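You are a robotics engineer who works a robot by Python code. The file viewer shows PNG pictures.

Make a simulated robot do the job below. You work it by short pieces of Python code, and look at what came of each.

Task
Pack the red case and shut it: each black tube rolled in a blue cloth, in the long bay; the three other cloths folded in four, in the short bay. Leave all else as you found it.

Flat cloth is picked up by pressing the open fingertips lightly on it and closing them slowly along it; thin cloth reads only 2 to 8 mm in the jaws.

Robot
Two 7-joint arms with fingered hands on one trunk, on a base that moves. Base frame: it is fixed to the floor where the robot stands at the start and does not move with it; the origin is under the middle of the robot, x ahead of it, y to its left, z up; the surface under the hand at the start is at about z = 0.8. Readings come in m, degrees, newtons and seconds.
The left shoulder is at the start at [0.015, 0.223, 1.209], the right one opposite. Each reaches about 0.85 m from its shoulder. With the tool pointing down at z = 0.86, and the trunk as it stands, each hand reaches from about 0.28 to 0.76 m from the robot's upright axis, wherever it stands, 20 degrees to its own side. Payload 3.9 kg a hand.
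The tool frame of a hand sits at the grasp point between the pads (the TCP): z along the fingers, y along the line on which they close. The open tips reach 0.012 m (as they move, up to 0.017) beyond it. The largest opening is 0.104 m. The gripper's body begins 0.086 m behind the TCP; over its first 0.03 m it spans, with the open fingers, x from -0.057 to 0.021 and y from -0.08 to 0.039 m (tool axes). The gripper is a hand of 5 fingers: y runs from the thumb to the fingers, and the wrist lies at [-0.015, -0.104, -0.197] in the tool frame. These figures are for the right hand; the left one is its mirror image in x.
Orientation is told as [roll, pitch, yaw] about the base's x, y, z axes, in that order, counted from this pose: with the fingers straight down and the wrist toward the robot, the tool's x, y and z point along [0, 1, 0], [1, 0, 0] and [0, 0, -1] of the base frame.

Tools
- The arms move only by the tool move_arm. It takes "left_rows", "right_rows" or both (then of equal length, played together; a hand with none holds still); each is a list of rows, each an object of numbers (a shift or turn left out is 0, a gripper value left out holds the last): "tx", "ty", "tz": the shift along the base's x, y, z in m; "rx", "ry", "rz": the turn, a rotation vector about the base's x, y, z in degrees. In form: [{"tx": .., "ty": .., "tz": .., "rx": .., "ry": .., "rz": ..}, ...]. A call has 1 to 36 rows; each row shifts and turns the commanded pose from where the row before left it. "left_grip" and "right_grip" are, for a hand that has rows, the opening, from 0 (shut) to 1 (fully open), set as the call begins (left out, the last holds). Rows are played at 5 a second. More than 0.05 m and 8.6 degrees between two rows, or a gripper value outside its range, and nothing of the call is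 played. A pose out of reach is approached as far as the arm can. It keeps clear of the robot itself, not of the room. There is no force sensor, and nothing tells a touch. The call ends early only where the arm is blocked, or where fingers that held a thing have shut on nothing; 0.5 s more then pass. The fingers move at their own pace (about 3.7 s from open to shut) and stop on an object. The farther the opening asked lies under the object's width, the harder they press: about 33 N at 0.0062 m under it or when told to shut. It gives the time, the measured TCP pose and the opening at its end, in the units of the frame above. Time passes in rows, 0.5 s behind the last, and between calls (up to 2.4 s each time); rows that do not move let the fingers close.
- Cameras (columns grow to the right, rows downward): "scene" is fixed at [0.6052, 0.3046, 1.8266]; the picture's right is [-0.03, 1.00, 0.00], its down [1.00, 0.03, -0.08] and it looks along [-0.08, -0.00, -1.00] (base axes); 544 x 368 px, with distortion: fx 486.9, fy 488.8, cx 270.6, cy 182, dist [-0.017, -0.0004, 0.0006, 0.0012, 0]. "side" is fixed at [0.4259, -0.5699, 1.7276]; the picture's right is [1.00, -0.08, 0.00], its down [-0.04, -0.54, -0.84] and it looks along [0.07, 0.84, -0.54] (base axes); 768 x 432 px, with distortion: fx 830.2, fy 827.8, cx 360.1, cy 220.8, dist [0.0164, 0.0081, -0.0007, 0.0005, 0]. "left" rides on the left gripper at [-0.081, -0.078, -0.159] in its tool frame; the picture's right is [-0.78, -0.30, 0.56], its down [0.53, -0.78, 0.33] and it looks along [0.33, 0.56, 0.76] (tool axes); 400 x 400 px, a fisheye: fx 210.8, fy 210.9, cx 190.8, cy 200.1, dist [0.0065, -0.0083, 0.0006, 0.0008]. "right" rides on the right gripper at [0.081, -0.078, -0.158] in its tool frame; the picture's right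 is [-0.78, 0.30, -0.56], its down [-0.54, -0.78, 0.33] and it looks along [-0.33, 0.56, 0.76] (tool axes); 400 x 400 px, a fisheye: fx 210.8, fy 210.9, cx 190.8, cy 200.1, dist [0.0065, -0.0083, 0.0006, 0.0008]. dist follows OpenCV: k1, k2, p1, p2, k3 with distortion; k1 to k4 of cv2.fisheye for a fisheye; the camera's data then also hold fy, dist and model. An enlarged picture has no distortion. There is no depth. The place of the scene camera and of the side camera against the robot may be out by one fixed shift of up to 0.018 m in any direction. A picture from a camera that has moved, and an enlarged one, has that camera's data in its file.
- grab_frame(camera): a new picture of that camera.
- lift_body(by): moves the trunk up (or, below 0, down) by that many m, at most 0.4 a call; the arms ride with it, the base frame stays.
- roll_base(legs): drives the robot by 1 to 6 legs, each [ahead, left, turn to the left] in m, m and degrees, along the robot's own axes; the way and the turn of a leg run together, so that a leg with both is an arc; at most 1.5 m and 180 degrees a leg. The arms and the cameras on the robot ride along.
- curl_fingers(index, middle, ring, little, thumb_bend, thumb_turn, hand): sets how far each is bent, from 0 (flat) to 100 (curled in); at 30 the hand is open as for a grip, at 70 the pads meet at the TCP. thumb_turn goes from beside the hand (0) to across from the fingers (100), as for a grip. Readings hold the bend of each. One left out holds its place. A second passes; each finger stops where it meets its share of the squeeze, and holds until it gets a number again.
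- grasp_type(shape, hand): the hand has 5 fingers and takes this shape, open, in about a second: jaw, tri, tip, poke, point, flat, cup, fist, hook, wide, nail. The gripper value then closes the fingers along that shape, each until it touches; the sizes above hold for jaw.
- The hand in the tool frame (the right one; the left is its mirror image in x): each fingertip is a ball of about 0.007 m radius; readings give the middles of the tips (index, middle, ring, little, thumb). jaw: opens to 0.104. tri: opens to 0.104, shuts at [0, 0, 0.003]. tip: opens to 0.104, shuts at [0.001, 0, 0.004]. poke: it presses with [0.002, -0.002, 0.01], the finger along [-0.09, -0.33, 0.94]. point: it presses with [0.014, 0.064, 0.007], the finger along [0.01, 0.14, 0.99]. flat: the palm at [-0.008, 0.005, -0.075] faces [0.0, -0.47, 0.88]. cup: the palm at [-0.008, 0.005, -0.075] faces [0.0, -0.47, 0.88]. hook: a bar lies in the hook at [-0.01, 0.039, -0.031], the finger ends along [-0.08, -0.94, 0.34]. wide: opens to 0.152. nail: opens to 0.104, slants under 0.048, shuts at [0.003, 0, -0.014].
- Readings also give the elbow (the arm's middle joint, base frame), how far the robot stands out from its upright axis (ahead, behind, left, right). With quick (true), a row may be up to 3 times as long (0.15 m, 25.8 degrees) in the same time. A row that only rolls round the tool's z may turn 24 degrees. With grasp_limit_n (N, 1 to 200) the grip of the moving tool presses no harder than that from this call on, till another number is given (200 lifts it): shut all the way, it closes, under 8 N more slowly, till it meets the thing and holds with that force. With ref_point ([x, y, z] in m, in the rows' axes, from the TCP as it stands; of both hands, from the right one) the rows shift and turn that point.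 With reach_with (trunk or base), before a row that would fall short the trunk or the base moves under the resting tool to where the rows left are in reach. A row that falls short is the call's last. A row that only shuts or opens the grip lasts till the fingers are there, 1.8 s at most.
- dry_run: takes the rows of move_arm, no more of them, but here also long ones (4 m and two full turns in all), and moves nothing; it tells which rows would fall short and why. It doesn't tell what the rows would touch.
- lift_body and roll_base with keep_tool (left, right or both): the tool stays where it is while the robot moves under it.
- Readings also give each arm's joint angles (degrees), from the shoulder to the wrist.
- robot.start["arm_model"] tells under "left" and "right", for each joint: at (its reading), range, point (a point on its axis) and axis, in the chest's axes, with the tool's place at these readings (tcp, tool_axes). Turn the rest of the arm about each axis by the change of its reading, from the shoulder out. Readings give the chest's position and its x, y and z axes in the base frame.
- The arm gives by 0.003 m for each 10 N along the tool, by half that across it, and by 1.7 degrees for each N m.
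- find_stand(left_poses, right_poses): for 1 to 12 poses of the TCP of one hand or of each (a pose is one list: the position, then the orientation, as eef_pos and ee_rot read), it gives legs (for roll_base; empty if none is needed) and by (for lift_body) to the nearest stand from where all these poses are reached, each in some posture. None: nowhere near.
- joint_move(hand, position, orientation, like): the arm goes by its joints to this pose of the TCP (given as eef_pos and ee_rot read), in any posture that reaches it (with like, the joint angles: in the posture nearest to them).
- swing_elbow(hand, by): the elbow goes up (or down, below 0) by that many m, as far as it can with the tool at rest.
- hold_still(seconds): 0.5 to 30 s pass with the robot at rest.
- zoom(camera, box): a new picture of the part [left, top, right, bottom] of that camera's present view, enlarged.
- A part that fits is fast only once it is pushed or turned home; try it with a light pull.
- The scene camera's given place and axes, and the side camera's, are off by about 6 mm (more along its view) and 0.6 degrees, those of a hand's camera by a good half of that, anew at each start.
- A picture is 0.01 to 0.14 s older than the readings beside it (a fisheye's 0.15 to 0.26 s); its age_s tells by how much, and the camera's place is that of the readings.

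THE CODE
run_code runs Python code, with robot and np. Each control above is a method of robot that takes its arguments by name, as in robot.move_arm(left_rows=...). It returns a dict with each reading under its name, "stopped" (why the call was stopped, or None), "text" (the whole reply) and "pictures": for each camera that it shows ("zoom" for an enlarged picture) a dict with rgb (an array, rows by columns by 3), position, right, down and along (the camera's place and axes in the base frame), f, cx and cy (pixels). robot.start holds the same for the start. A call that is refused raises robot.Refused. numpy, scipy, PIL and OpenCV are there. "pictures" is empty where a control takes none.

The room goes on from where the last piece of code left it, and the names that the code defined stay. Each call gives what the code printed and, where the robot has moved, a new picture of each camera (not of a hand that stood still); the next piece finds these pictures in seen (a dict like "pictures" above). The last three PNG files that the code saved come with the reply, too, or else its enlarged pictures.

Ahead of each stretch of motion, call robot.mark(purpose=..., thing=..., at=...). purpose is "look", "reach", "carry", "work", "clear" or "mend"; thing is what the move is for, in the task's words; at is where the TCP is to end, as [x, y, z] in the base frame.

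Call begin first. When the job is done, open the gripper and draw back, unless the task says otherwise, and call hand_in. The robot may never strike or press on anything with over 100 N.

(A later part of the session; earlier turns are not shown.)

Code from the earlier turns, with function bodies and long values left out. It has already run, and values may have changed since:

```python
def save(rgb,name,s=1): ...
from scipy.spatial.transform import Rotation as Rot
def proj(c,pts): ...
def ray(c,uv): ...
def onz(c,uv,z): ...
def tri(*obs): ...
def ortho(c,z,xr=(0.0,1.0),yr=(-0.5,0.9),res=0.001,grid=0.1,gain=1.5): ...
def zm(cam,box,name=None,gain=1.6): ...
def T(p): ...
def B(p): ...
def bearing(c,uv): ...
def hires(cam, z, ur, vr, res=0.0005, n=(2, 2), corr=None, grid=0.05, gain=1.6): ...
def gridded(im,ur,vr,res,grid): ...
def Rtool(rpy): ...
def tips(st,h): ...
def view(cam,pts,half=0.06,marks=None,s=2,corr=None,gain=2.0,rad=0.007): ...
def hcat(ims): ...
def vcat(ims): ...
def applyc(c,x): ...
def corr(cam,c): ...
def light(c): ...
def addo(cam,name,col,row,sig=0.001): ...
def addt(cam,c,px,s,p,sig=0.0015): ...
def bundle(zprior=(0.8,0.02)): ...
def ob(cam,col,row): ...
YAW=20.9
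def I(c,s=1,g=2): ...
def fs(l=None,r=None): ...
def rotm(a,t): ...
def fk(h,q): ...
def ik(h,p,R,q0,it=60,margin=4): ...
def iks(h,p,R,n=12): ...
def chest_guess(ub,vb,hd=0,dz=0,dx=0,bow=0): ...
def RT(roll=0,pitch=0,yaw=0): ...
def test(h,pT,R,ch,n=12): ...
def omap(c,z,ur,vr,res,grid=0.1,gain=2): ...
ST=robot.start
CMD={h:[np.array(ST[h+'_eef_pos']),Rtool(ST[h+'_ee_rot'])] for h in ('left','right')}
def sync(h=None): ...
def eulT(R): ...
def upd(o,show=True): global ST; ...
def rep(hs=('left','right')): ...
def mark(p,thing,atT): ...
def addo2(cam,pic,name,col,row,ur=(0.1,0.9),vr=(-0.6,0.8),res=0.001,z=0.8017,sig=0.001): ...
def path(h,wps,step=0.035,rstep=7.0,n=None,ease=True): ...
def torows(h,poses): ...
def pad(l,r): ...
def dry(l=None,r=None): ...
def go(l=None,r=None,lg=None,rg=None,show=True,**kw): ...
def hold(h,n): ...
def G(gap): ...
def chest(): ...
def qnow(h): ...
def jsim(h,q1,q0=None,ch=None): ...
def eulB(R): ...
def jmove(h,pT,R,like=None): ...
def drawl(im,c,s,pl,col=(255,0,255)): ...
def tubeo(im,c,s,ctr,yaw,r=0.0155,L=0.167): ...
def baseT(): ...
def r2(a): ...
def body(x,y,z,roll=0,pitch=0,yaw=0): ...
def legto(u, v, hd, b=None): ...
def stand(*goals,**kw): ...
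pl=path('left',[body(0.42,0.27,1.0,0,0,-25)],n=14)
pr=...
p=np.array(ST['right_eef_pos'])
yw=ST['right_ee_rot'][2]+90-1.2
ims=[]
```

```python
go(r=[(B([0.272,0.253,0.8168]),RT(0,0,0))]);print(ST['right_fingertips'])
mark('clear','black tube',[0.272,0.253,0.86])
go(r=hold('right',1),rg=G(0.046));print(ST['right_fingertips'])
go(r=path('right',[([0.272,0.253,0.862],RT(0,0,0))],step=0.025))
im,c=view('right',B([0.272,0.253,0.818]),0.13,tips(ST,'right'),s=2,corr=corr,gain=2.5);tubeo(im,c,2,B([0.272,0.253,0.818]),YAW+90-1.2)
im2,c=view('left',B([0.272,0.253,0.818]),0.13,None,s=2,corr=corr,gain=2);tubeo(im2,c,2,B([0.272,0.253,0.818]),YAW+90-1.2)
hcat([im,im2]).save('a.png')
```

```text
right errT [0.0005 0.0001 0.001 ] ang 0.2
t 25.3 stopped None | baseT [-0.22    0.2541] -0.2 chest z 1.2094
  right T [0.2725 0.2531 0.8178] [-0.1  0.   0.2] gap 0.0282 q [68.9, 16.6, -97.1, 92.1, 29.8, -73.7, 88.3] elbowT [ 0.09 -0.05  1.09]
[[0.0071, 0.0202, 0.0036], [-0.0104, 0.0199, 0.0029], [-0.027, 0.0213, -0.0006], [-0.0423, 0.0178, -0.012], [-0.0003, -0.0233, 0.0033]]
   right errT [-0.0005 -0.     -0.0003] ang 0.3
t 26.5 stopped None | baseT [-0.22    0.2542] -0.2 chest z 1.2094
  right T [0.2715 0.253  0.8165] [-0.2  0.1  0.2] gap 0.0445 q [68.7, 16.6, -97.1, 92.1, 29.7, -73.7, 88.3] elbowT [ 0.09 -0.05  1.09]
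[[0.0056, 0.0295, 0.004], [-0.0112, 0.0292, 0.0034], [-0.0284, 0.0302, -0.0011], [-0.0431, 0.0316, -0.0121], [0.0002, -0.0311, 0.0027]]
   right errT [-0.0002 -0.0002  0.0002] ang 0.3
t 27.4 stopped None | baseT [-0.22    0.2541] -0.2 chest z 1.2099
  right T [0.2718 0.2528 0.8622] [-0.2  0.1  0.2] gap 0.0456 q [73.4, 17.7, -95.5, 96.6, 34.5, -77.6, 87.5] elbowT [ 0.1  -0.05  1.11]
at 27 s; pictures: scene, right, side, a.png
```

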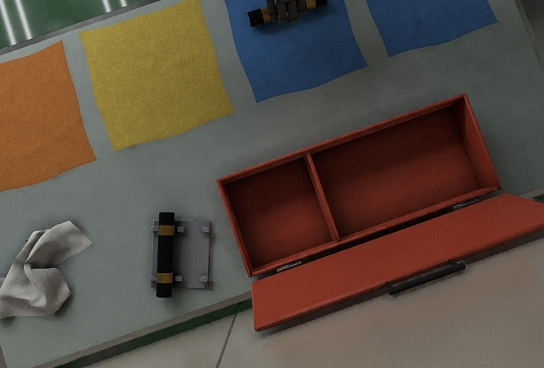

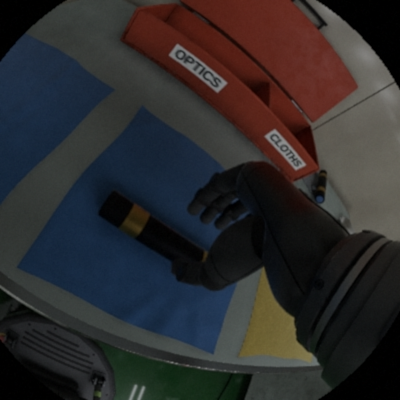

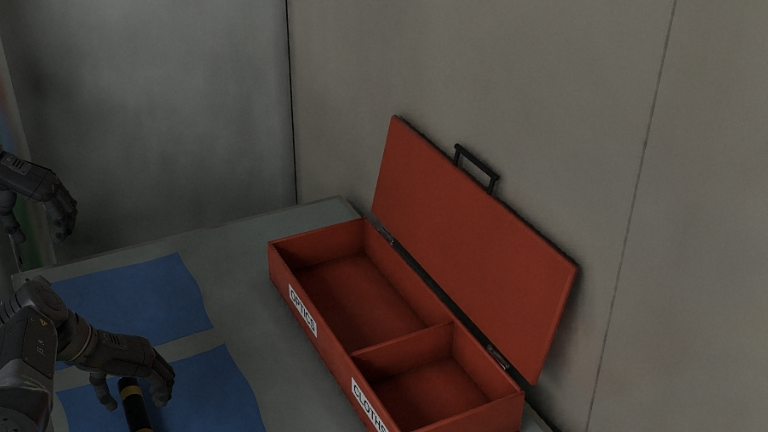

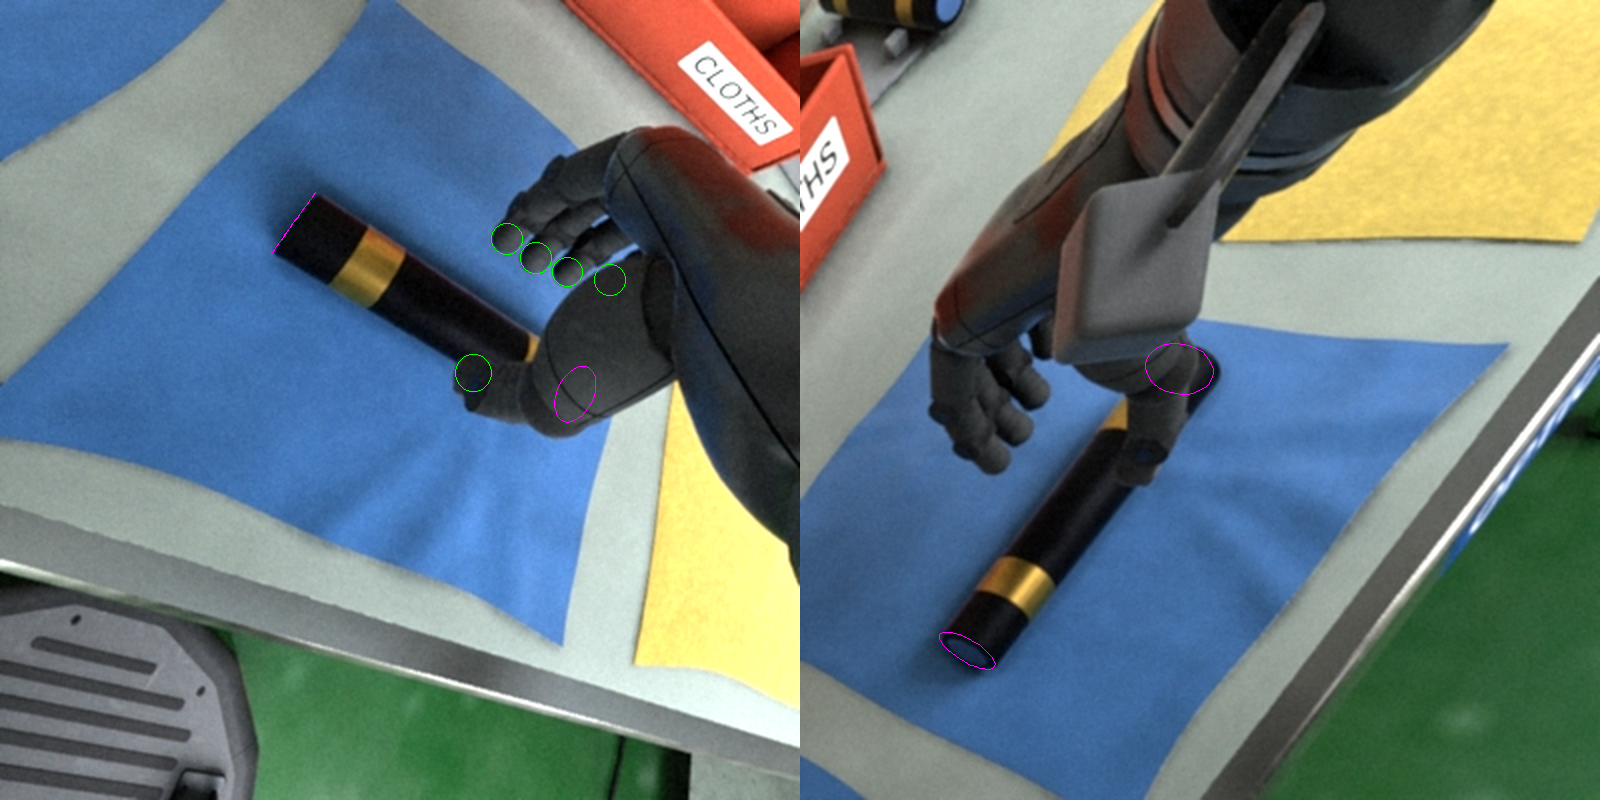

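```python
mark('reach','blue cloth',[0.207,0.149,0.811])
RL,RR=RT(0,0,-11),RT(0,0,9)
pL=np.array([0.211,0.361,0.811]);pR=np.array([0.207,0.149,0.811])
pr=path('right',[([0.235,0.19,0.868],RT(0,0,6)),(pR+[0,0,0.025],RR),(pR+[0,0,0.006],RR)],n=10)
pl=path('left',[([0.21,0.40,0.90],RT(0,0,-14)),(pL+[0,0,0.025],RL),(pL+[0,0,0.006],RL)],n=10)
pr+=[(B(pR+[0,0,0.002]),RR),(B(pR),RR)];pl+=[(B(pL+[0,0,0.002]),RL),(B(pL),RL)]
def both(half=0.07,gain=2.5,name='a.png',off=(0,0,0),marks=True):
    ims=[view(h,np.array(ST[h+'_eef_pos'])+B(off),half,tips(ST,h) if marks else None,s=2.2,corr=corr,gain=gain)[0] for h in ('left','right')]
    hcat(ims).save(name)
if dry(pl,pr):
    go(pl,pr,lg=G(0.042),rg=G(0.042),grasp_limit_n=200)
    for h in ('left','right'): print(T(tips(ST,h)))
    both()
```

```text
DRY 12 rows: every row is in reach
   left errT [-0.0006 -0.0012  0.0011] ang 0.2
   right errT [-0.0009 -0.0009  0.0013] ang 0.3
t 30.4 stopped None | baseT [-0.22    0.2541] -0.2 chest z 1.21
  left T [0.2104 0.3598 0.8121] [  0.1   0.  -11.2] gap 0.0432 q [24.7, 31.2, -47.9, 113.9, 14.1, -76.8, 43.4] elbowT [-0.07  0.63  0.95]
  right T [0.2061 0.1481 0.8123] [ 0.1 -0.3  8.9] gap 0.0422 q [67.7, 39.1, -101.9, 114.1, 22.8, -66.4, 85.2] elbowT [ 0.04 -0.16  1.1 ]
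[[0.2366 0.3489 0.8082]
 [0.24   0.3642 0.808 ]
 [0.2428 0.3806 0.812 ]
 [0.2492 0.396  0.8241]
 [0.1826 0.3654 0.8098]]
[[0.2329 0.1581 0.8091]
 [0.2361 0.1417 0.8088]
 [0.2391 0.125  0.8125]
 [0.2418 0.1106 0.8245]
 [0.1771 0.1438 0.809 ]]
at 30 s; pictures: scene, right, left, side, a.png
```

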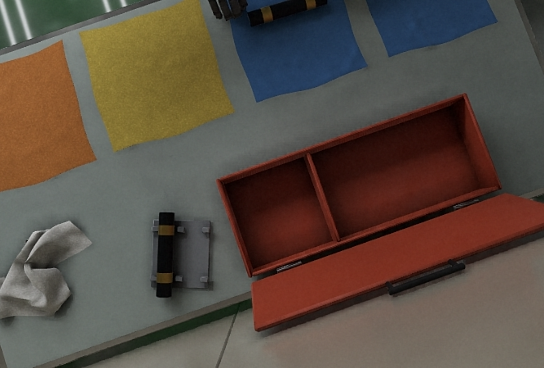

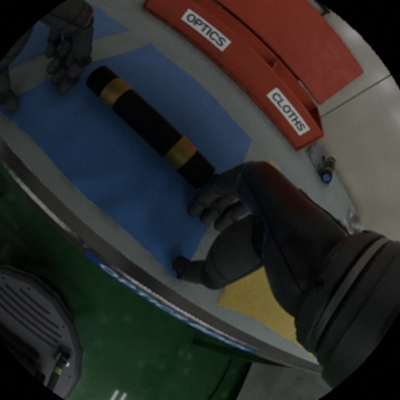

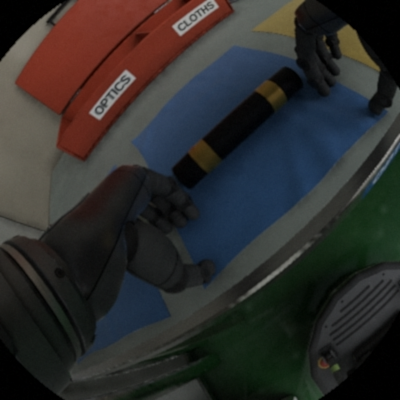

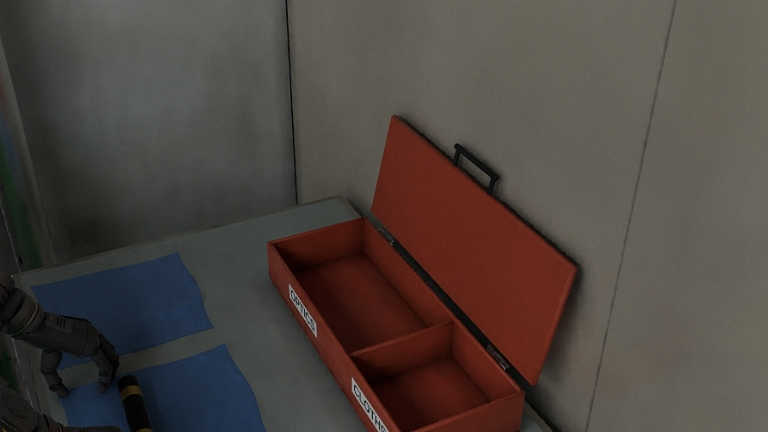

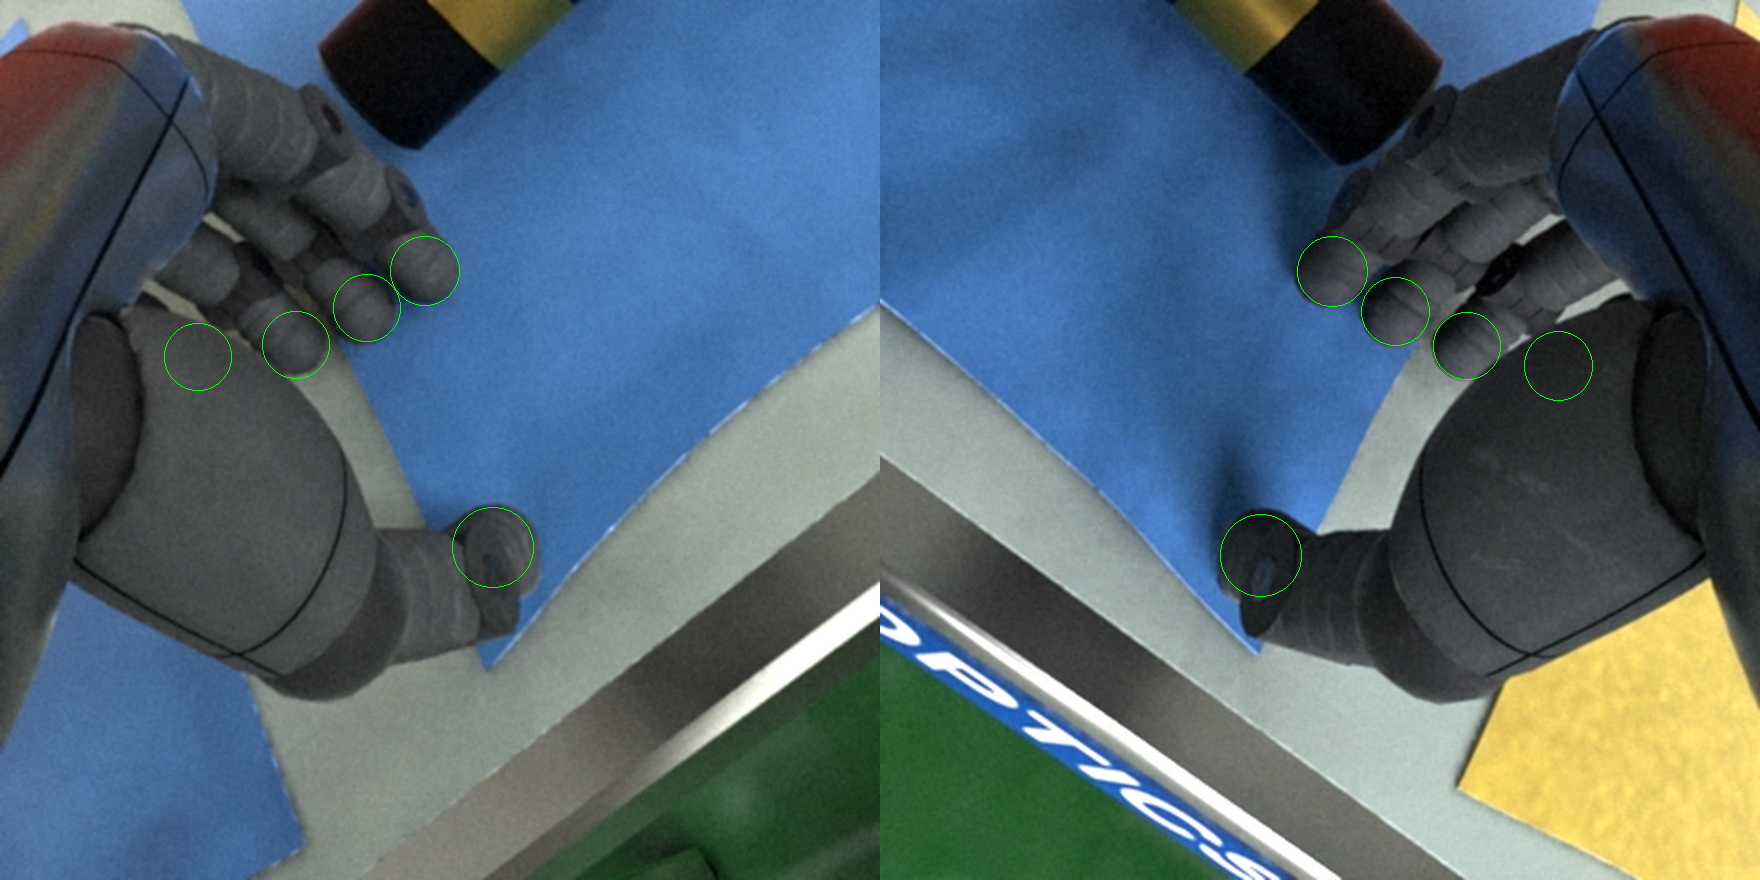

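```python
mark('work','blue cloth',[0.226,0.152,0.8102])
def slide(h,d,dz,n):
    p,R=CMD[h];y=R[:,1].copy();y[2]=0;y/=np.linalg.norm(y)
    return [(p+y*d*(i+1)/n+np.array([0,0,dz*min(1,(i+1)/2)]),R) for i in range(n)]
pl=slide('left',0.018,-0.0008,7);pr=slide('right',0.018,-0.0008,7)
go(pl+pl[-1:]*2,pr+pr[-1:]*2,lg=0,rg=0)
for h in ('left','right'): print(T(tips(ST,h)),ST[h+'_bend'])
both(0.06)
```

```text
left errT [-0.0011 -0.0019  0.0029] ang 0.2
   right errT [-0.0008 -0.0003  0.0027] ang 0.4
t 32.7 stopped None | baseT [-0.2199  0.2542] -0.2 chest z 1.2099
  left T [0.2275 0.3556 0.8131] [  0.    0.  -11.2] gap 0.0 q [26.9, 29.5, -47.7, 110.5, 15.2, -76.2, 42.1] elbowT [-0.06  0.62  0.95]
  right T [0.224  0.1515 0.8129] [ 0.2 -0.3  8.9] gap 0.0 q [68.3, 37.8, -101.0, 110.6, 24.8, -64.6, 83.3] elbowT [ 0.04 -0.16  1.1 ]
[[0.2299 0.3488 0.8091]
 [0.2316 0.366  0.8079]
 [0.2329 0.3822 0.8117]
 [0.2366 0.3982 0.8253]
 [0.2178 0.3578 0.8091]] [70.0, 71.0, 72.0, 72.0, 70.0, 100.0]
[[0.2248 0.159  0.8087]
 [0.229  0.143  0.8093]
 [0.2285 0.1234 0.8113]
 [0.2322 0.1089 0.8247]
 [0.2171 0.1503 0.8088]] [70.0, 71.0, 71.0, 72.0, 70.0, 100.0]
at 33 s; pictures: scene, right, left, side, a.png
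```

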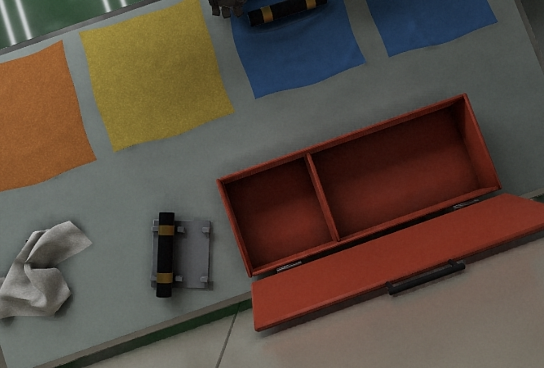

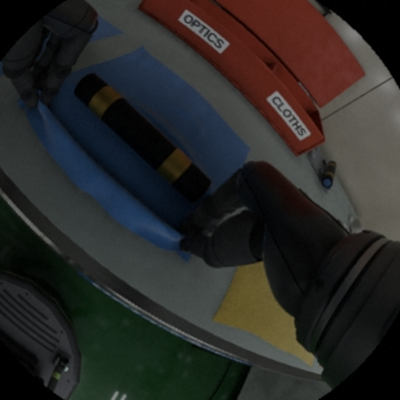

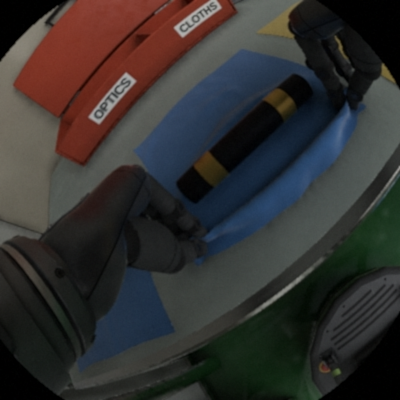

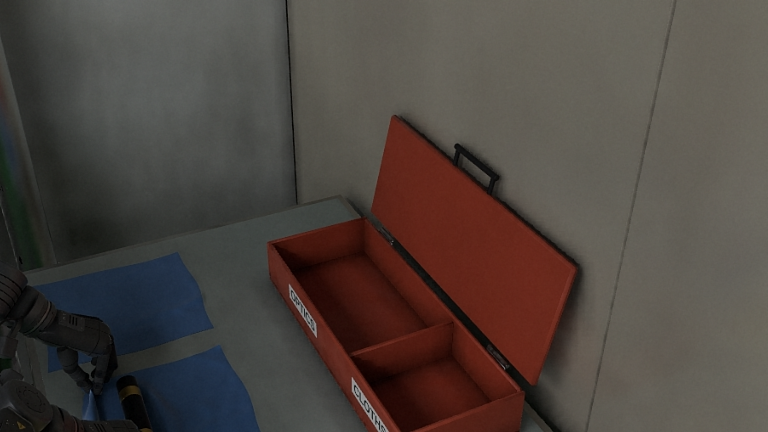

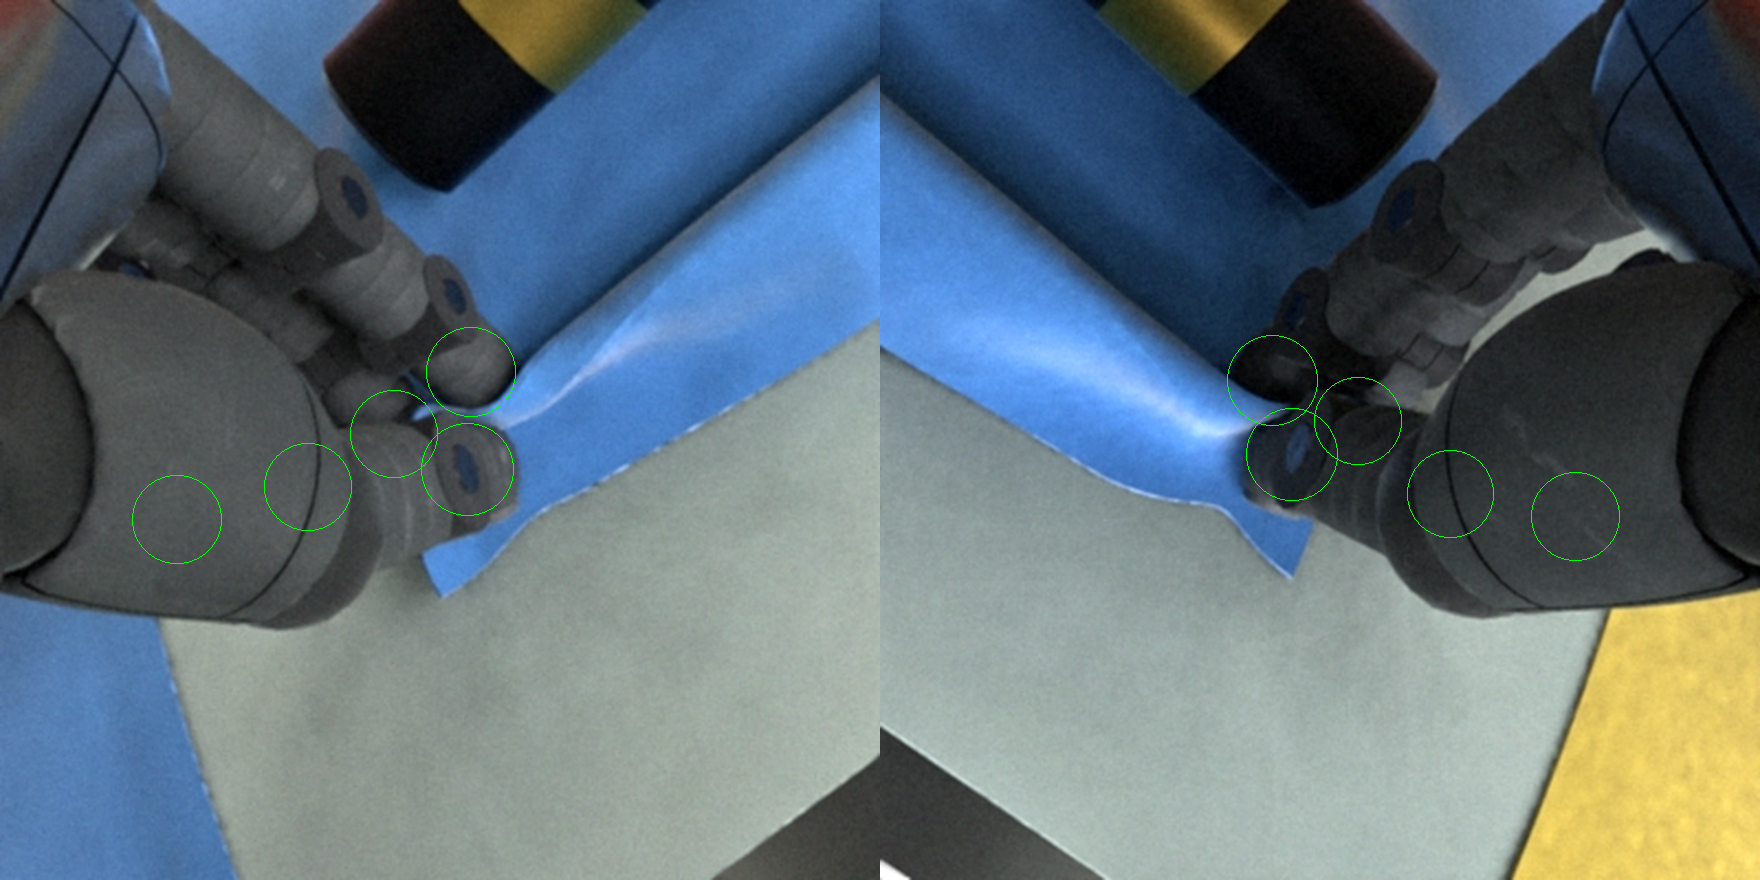

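```python
def RV(pitch,yaw=0,roll=0):
    # yaw first, then roll about u, then pitch about the table's v axis
    return Rot.from_rotvec(B([0,np.radians(pitch),0])).as_matrix()@Rot.from_rotvec(B([np.radians(roll),0,0])).as_matrix()@RT(0,0,yaw)
im,c=view('right',B([0.262,0.253,0.818]),0.13,None,s=2,corr=corr,gain=2.5);tubeo(im,c,2,B([0.262,0.253,0.818]),YAW+90-1.2);im.save('b.png')
vL,vR=0.359,0.150
wp=[(0.230,0.828,3),(0.243,0.843,8),(0.265,0.850,15),(0.290,0.847,22),(0.305,0.836,25)]
pl=path('left',[([u+0.003,vL,z],RV(p_,-11)) for u,z,p_ in wp],n=14)
pr=path('right',[([u-0.001,vR,z],RV(p_,9)) for u,z,p_ in wp],n=14)
def look2(ctrT,half=0.13,name='a.png',gain=2.3,cams=('left','right'),s=2.2):
    hcat([view(h,B(ctrT),half,None,s=s if h in('left','right') else s*0.55 if h=='side' else s*0.75,corr=corr,gain=gain)[0] for h in cams]).save(name)
if dry(pl,pr):
    go(pl,pr)
    look2([0.285,0.255,0.82]);look2([0.29,0.255,0.82],name='c.png',cams=('side','scene'),half=0.12)
```

```text
DRY 14 rows: every row is in reach
   left errT [-0.0008 -0.0015  0.0012] ang 0.1
   right errT [-0.0006 -0.0005  0.    ] ang 0.3
t 39.9 stopped None | baseT [-0.2199  0.2542] -0.2 chest z 1.2101
  left T [0.3072 0.3575 0.8372] [ -5.1  24.5 -12.2] gap 0.0 q [48.8, 16.4, -42.9, 74.3, 40.1, -89.6, 25.2] elbowT [0.05 0.55 1.01]
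  right T [0.3034 0.1495 0.836 ] [ 4.4 24.8  9.8] gap 0.0 q [76.7, 25.3, -94.4, 74.3, 74.2, -64.8, 44.7] elbowT [ 0.09 -0.1   1.13]
at 42 s; pictures: scene, right, left, side, b.png, a.png, c.png
```

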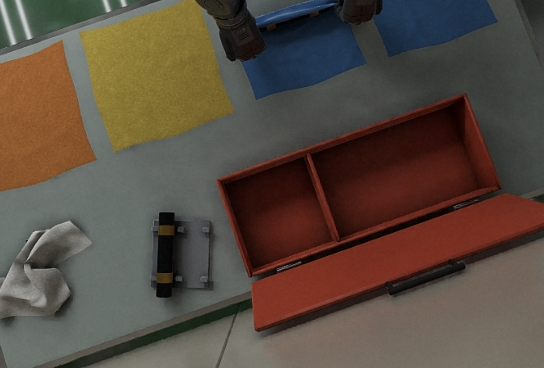

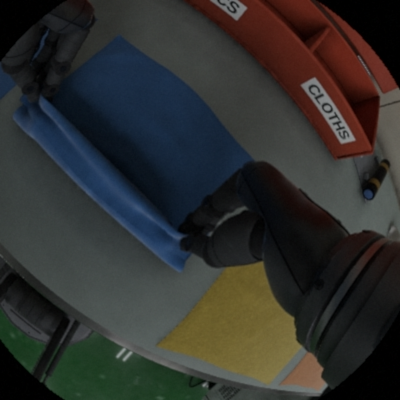

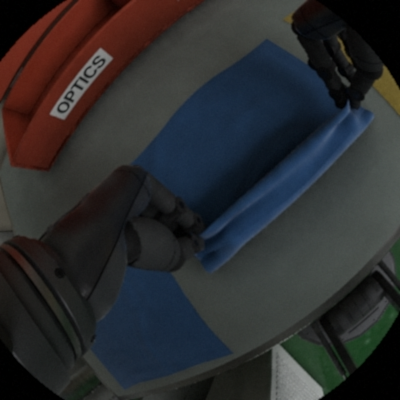

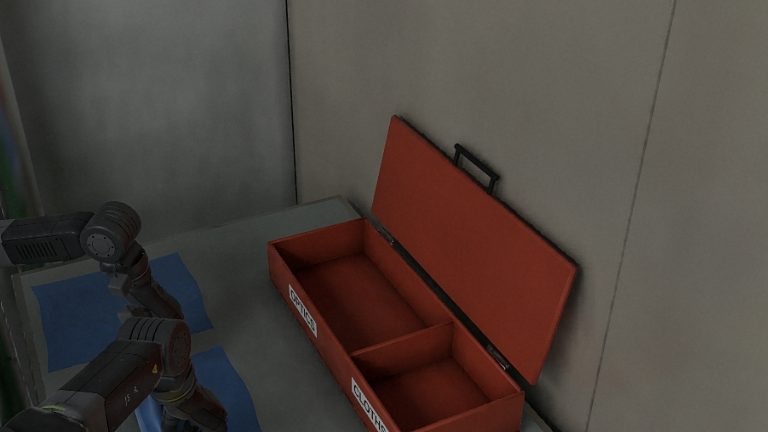

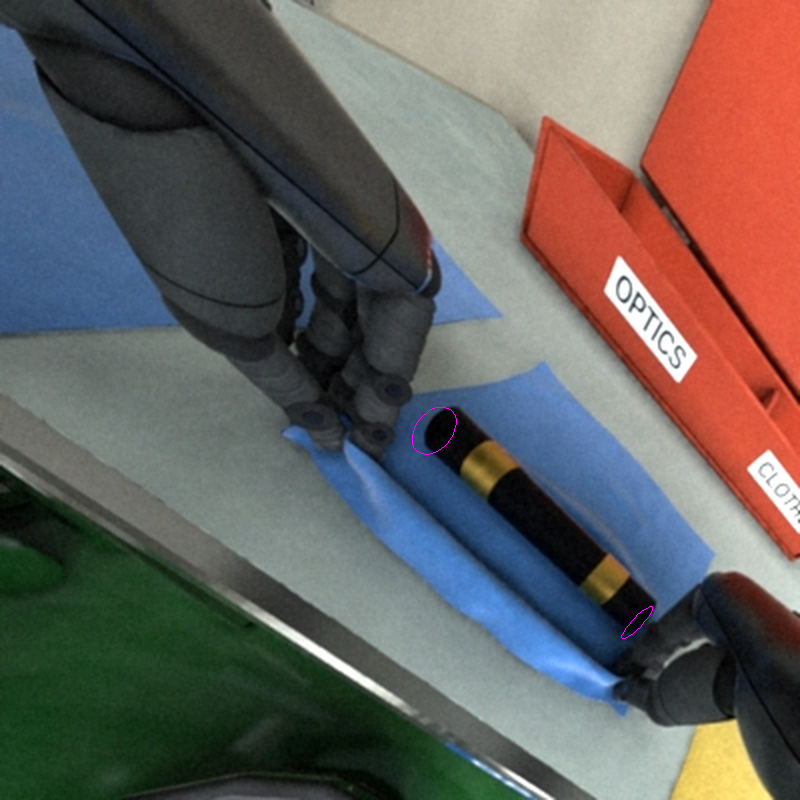

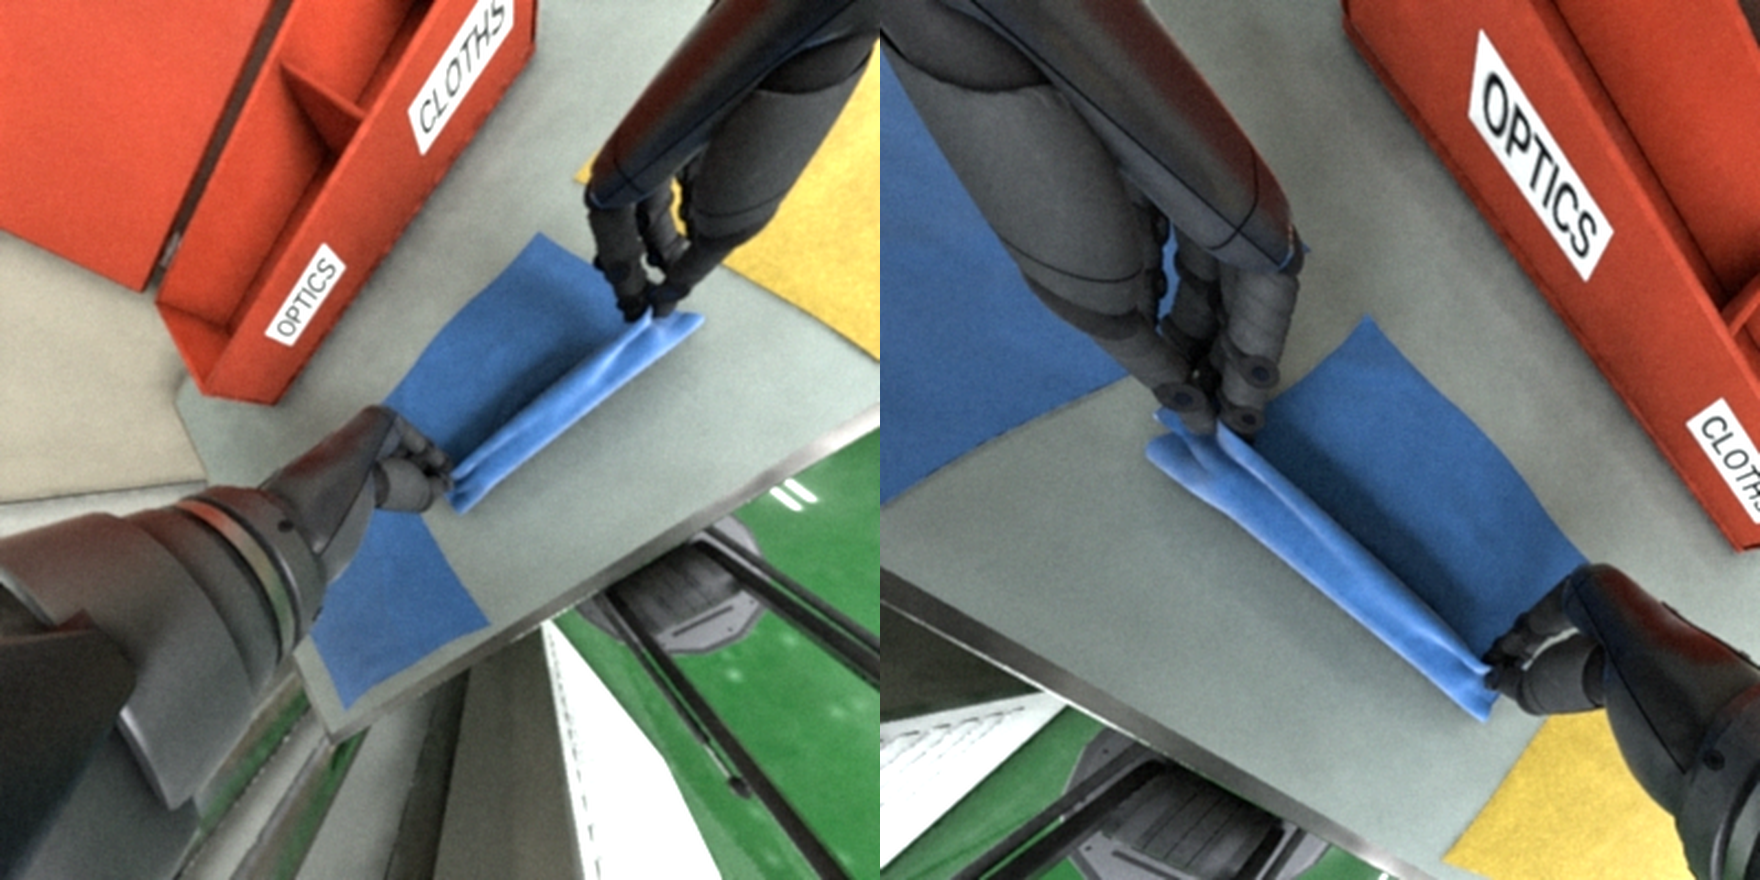

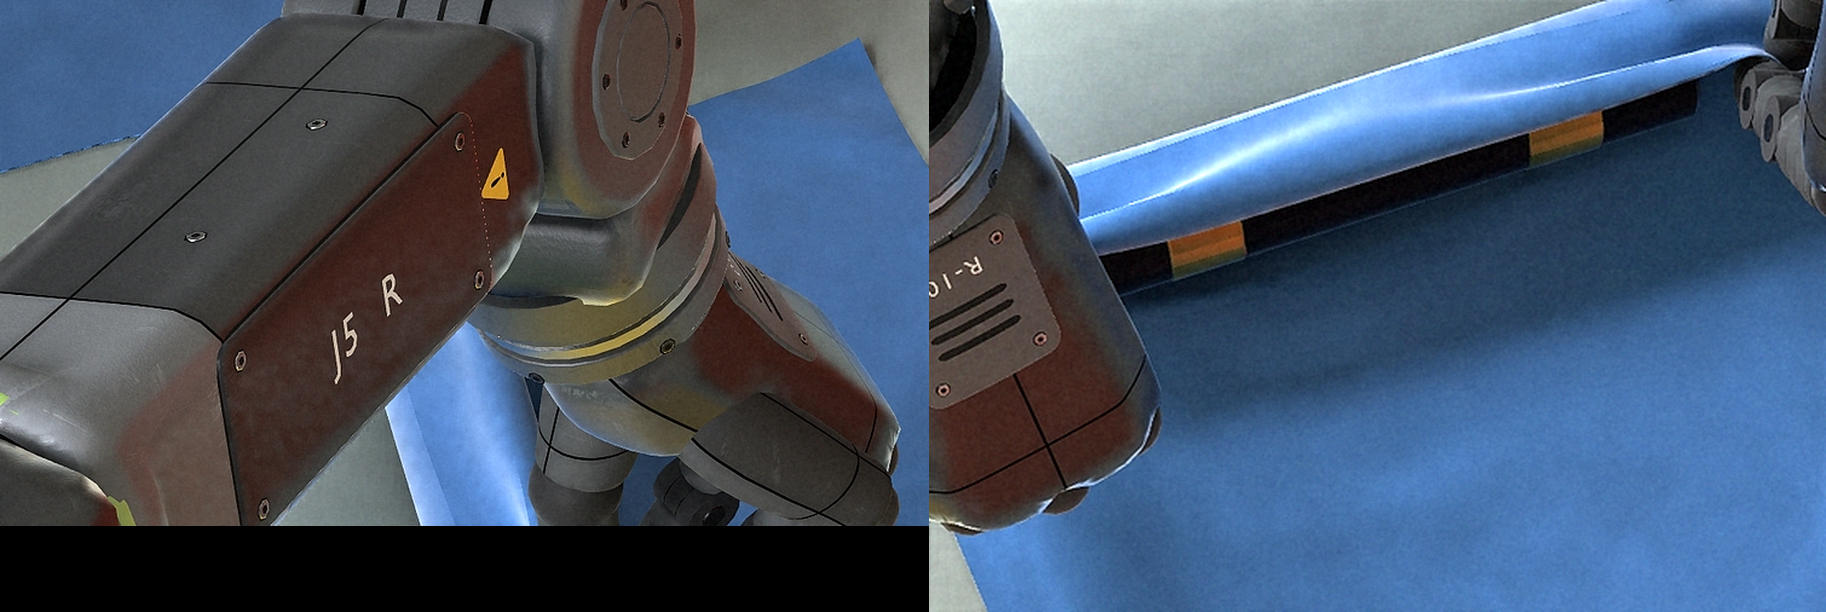

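```python
def sview(z,ur,vr,res=0.0003,cam='scene',grid=0.02,gain=2.0,n=(1,2)): return hires(cam,z,ur,vr,res=res,n=n,corr=corr,grid=grid,gain=gain)
vcat([sview(0.818,(0.22,0.46),(0.08,0.42))]).save('a.png')
vcat([sview(0.818,(0.22,0.36),(0.08,0.42),cam=k) for k in ('left','right')]).save('b.png')
```

```text
at 44 s; pictures: a.png, b.png
```

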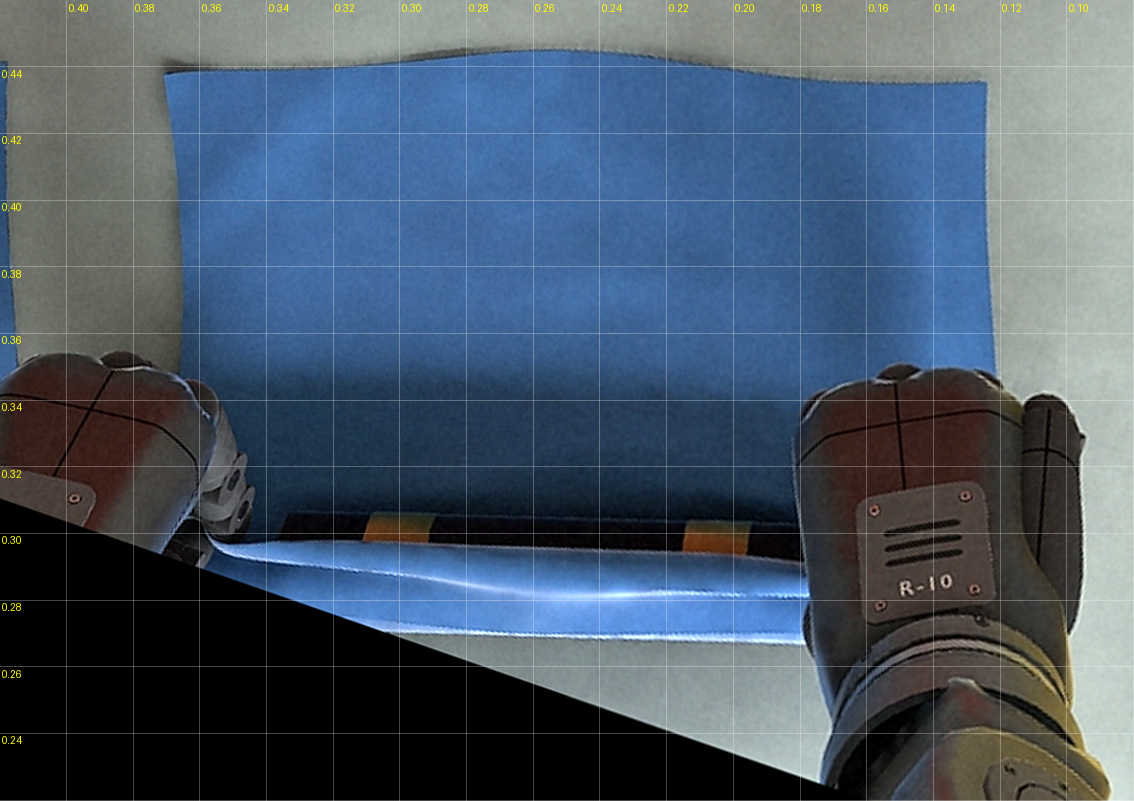

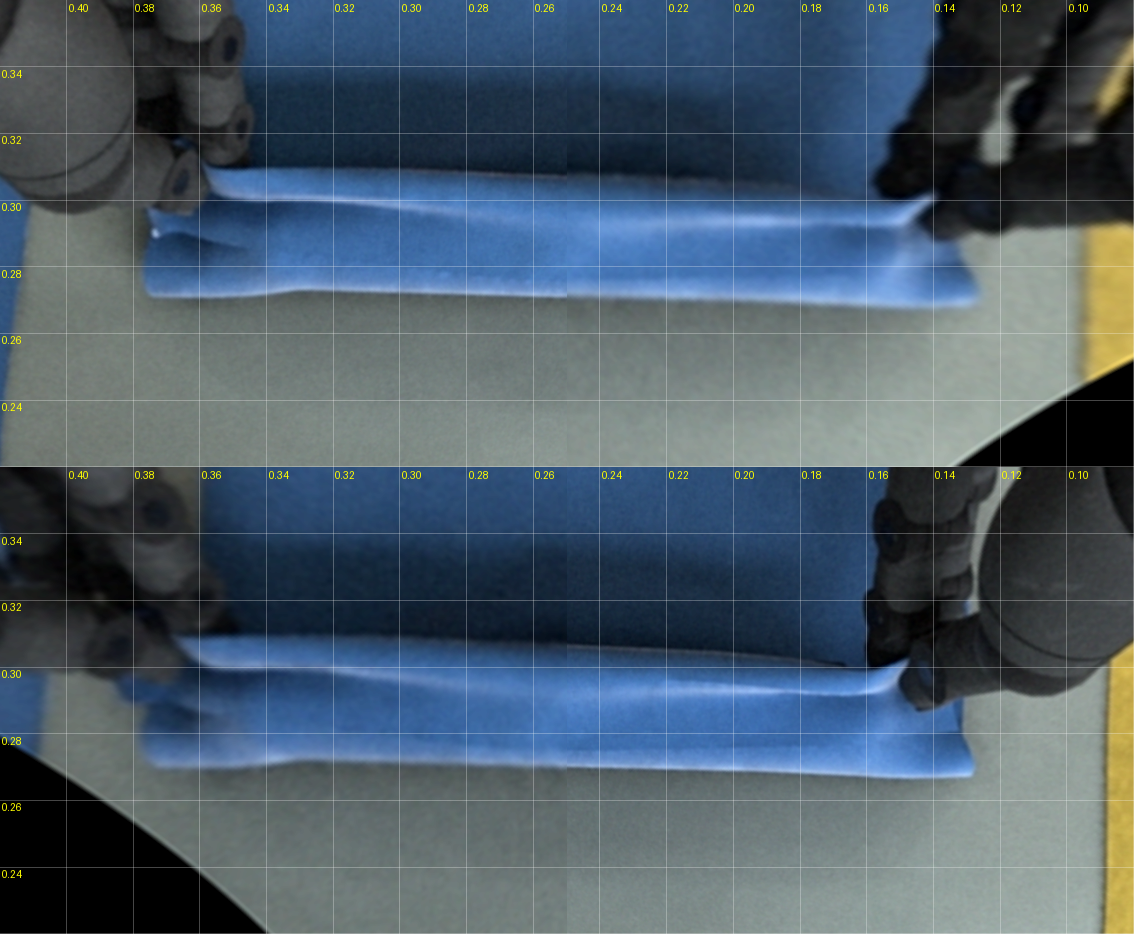

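```python
wp=[(0.320,0.829,27),(0.333,0.8185,30)]
pl=path('left',[([u+0.002,vL+0.001,z],RV(p_,-11)) for u,z,p_ in wp],n=5)
pr=path('right',[([u-0.001,vR-0.001,z],RV(p_,9)) for u,z,p_ in wp],n=5)
if dry(pl,pr):
    go(pl,pr)
    sview(0.818,(0.24,0.46),(0.08,0.42)).save('c.png')
    both(0.075,off=(-0.01,0,0),marks=False)
```

```text
DRY 5 rows: every row is in reach
   left errT [-0.0008 -0.0015  0.0002] ang 0.1
   right errT [-0.0006  0.0003  0.0003] ang 0.2
t 45.1 stopped None | baseT [-0.2199  0.2541] -0.2 chest z 1.2101
  left T [0.3342 0.3585 0.8187] [ -6.3  29.4 -12.6] gap 0.0 q [54.4, 10.8, -43.0, 56.0, 42.0, -86.6, 18.2] elbowT [0.07 0.52 1.03]
  right T [0.3314 0.1493 0.8188] [ 5.3 29.7 10.3] gap 0.0 q [74.8, 17.4, -92.1, 55.8, 80.8, -67.0, 32.1] elbowT [ 0.1  -0.05  1.12]
at 47 s; pictures: scene, right, left, side, c.png, a.png
```

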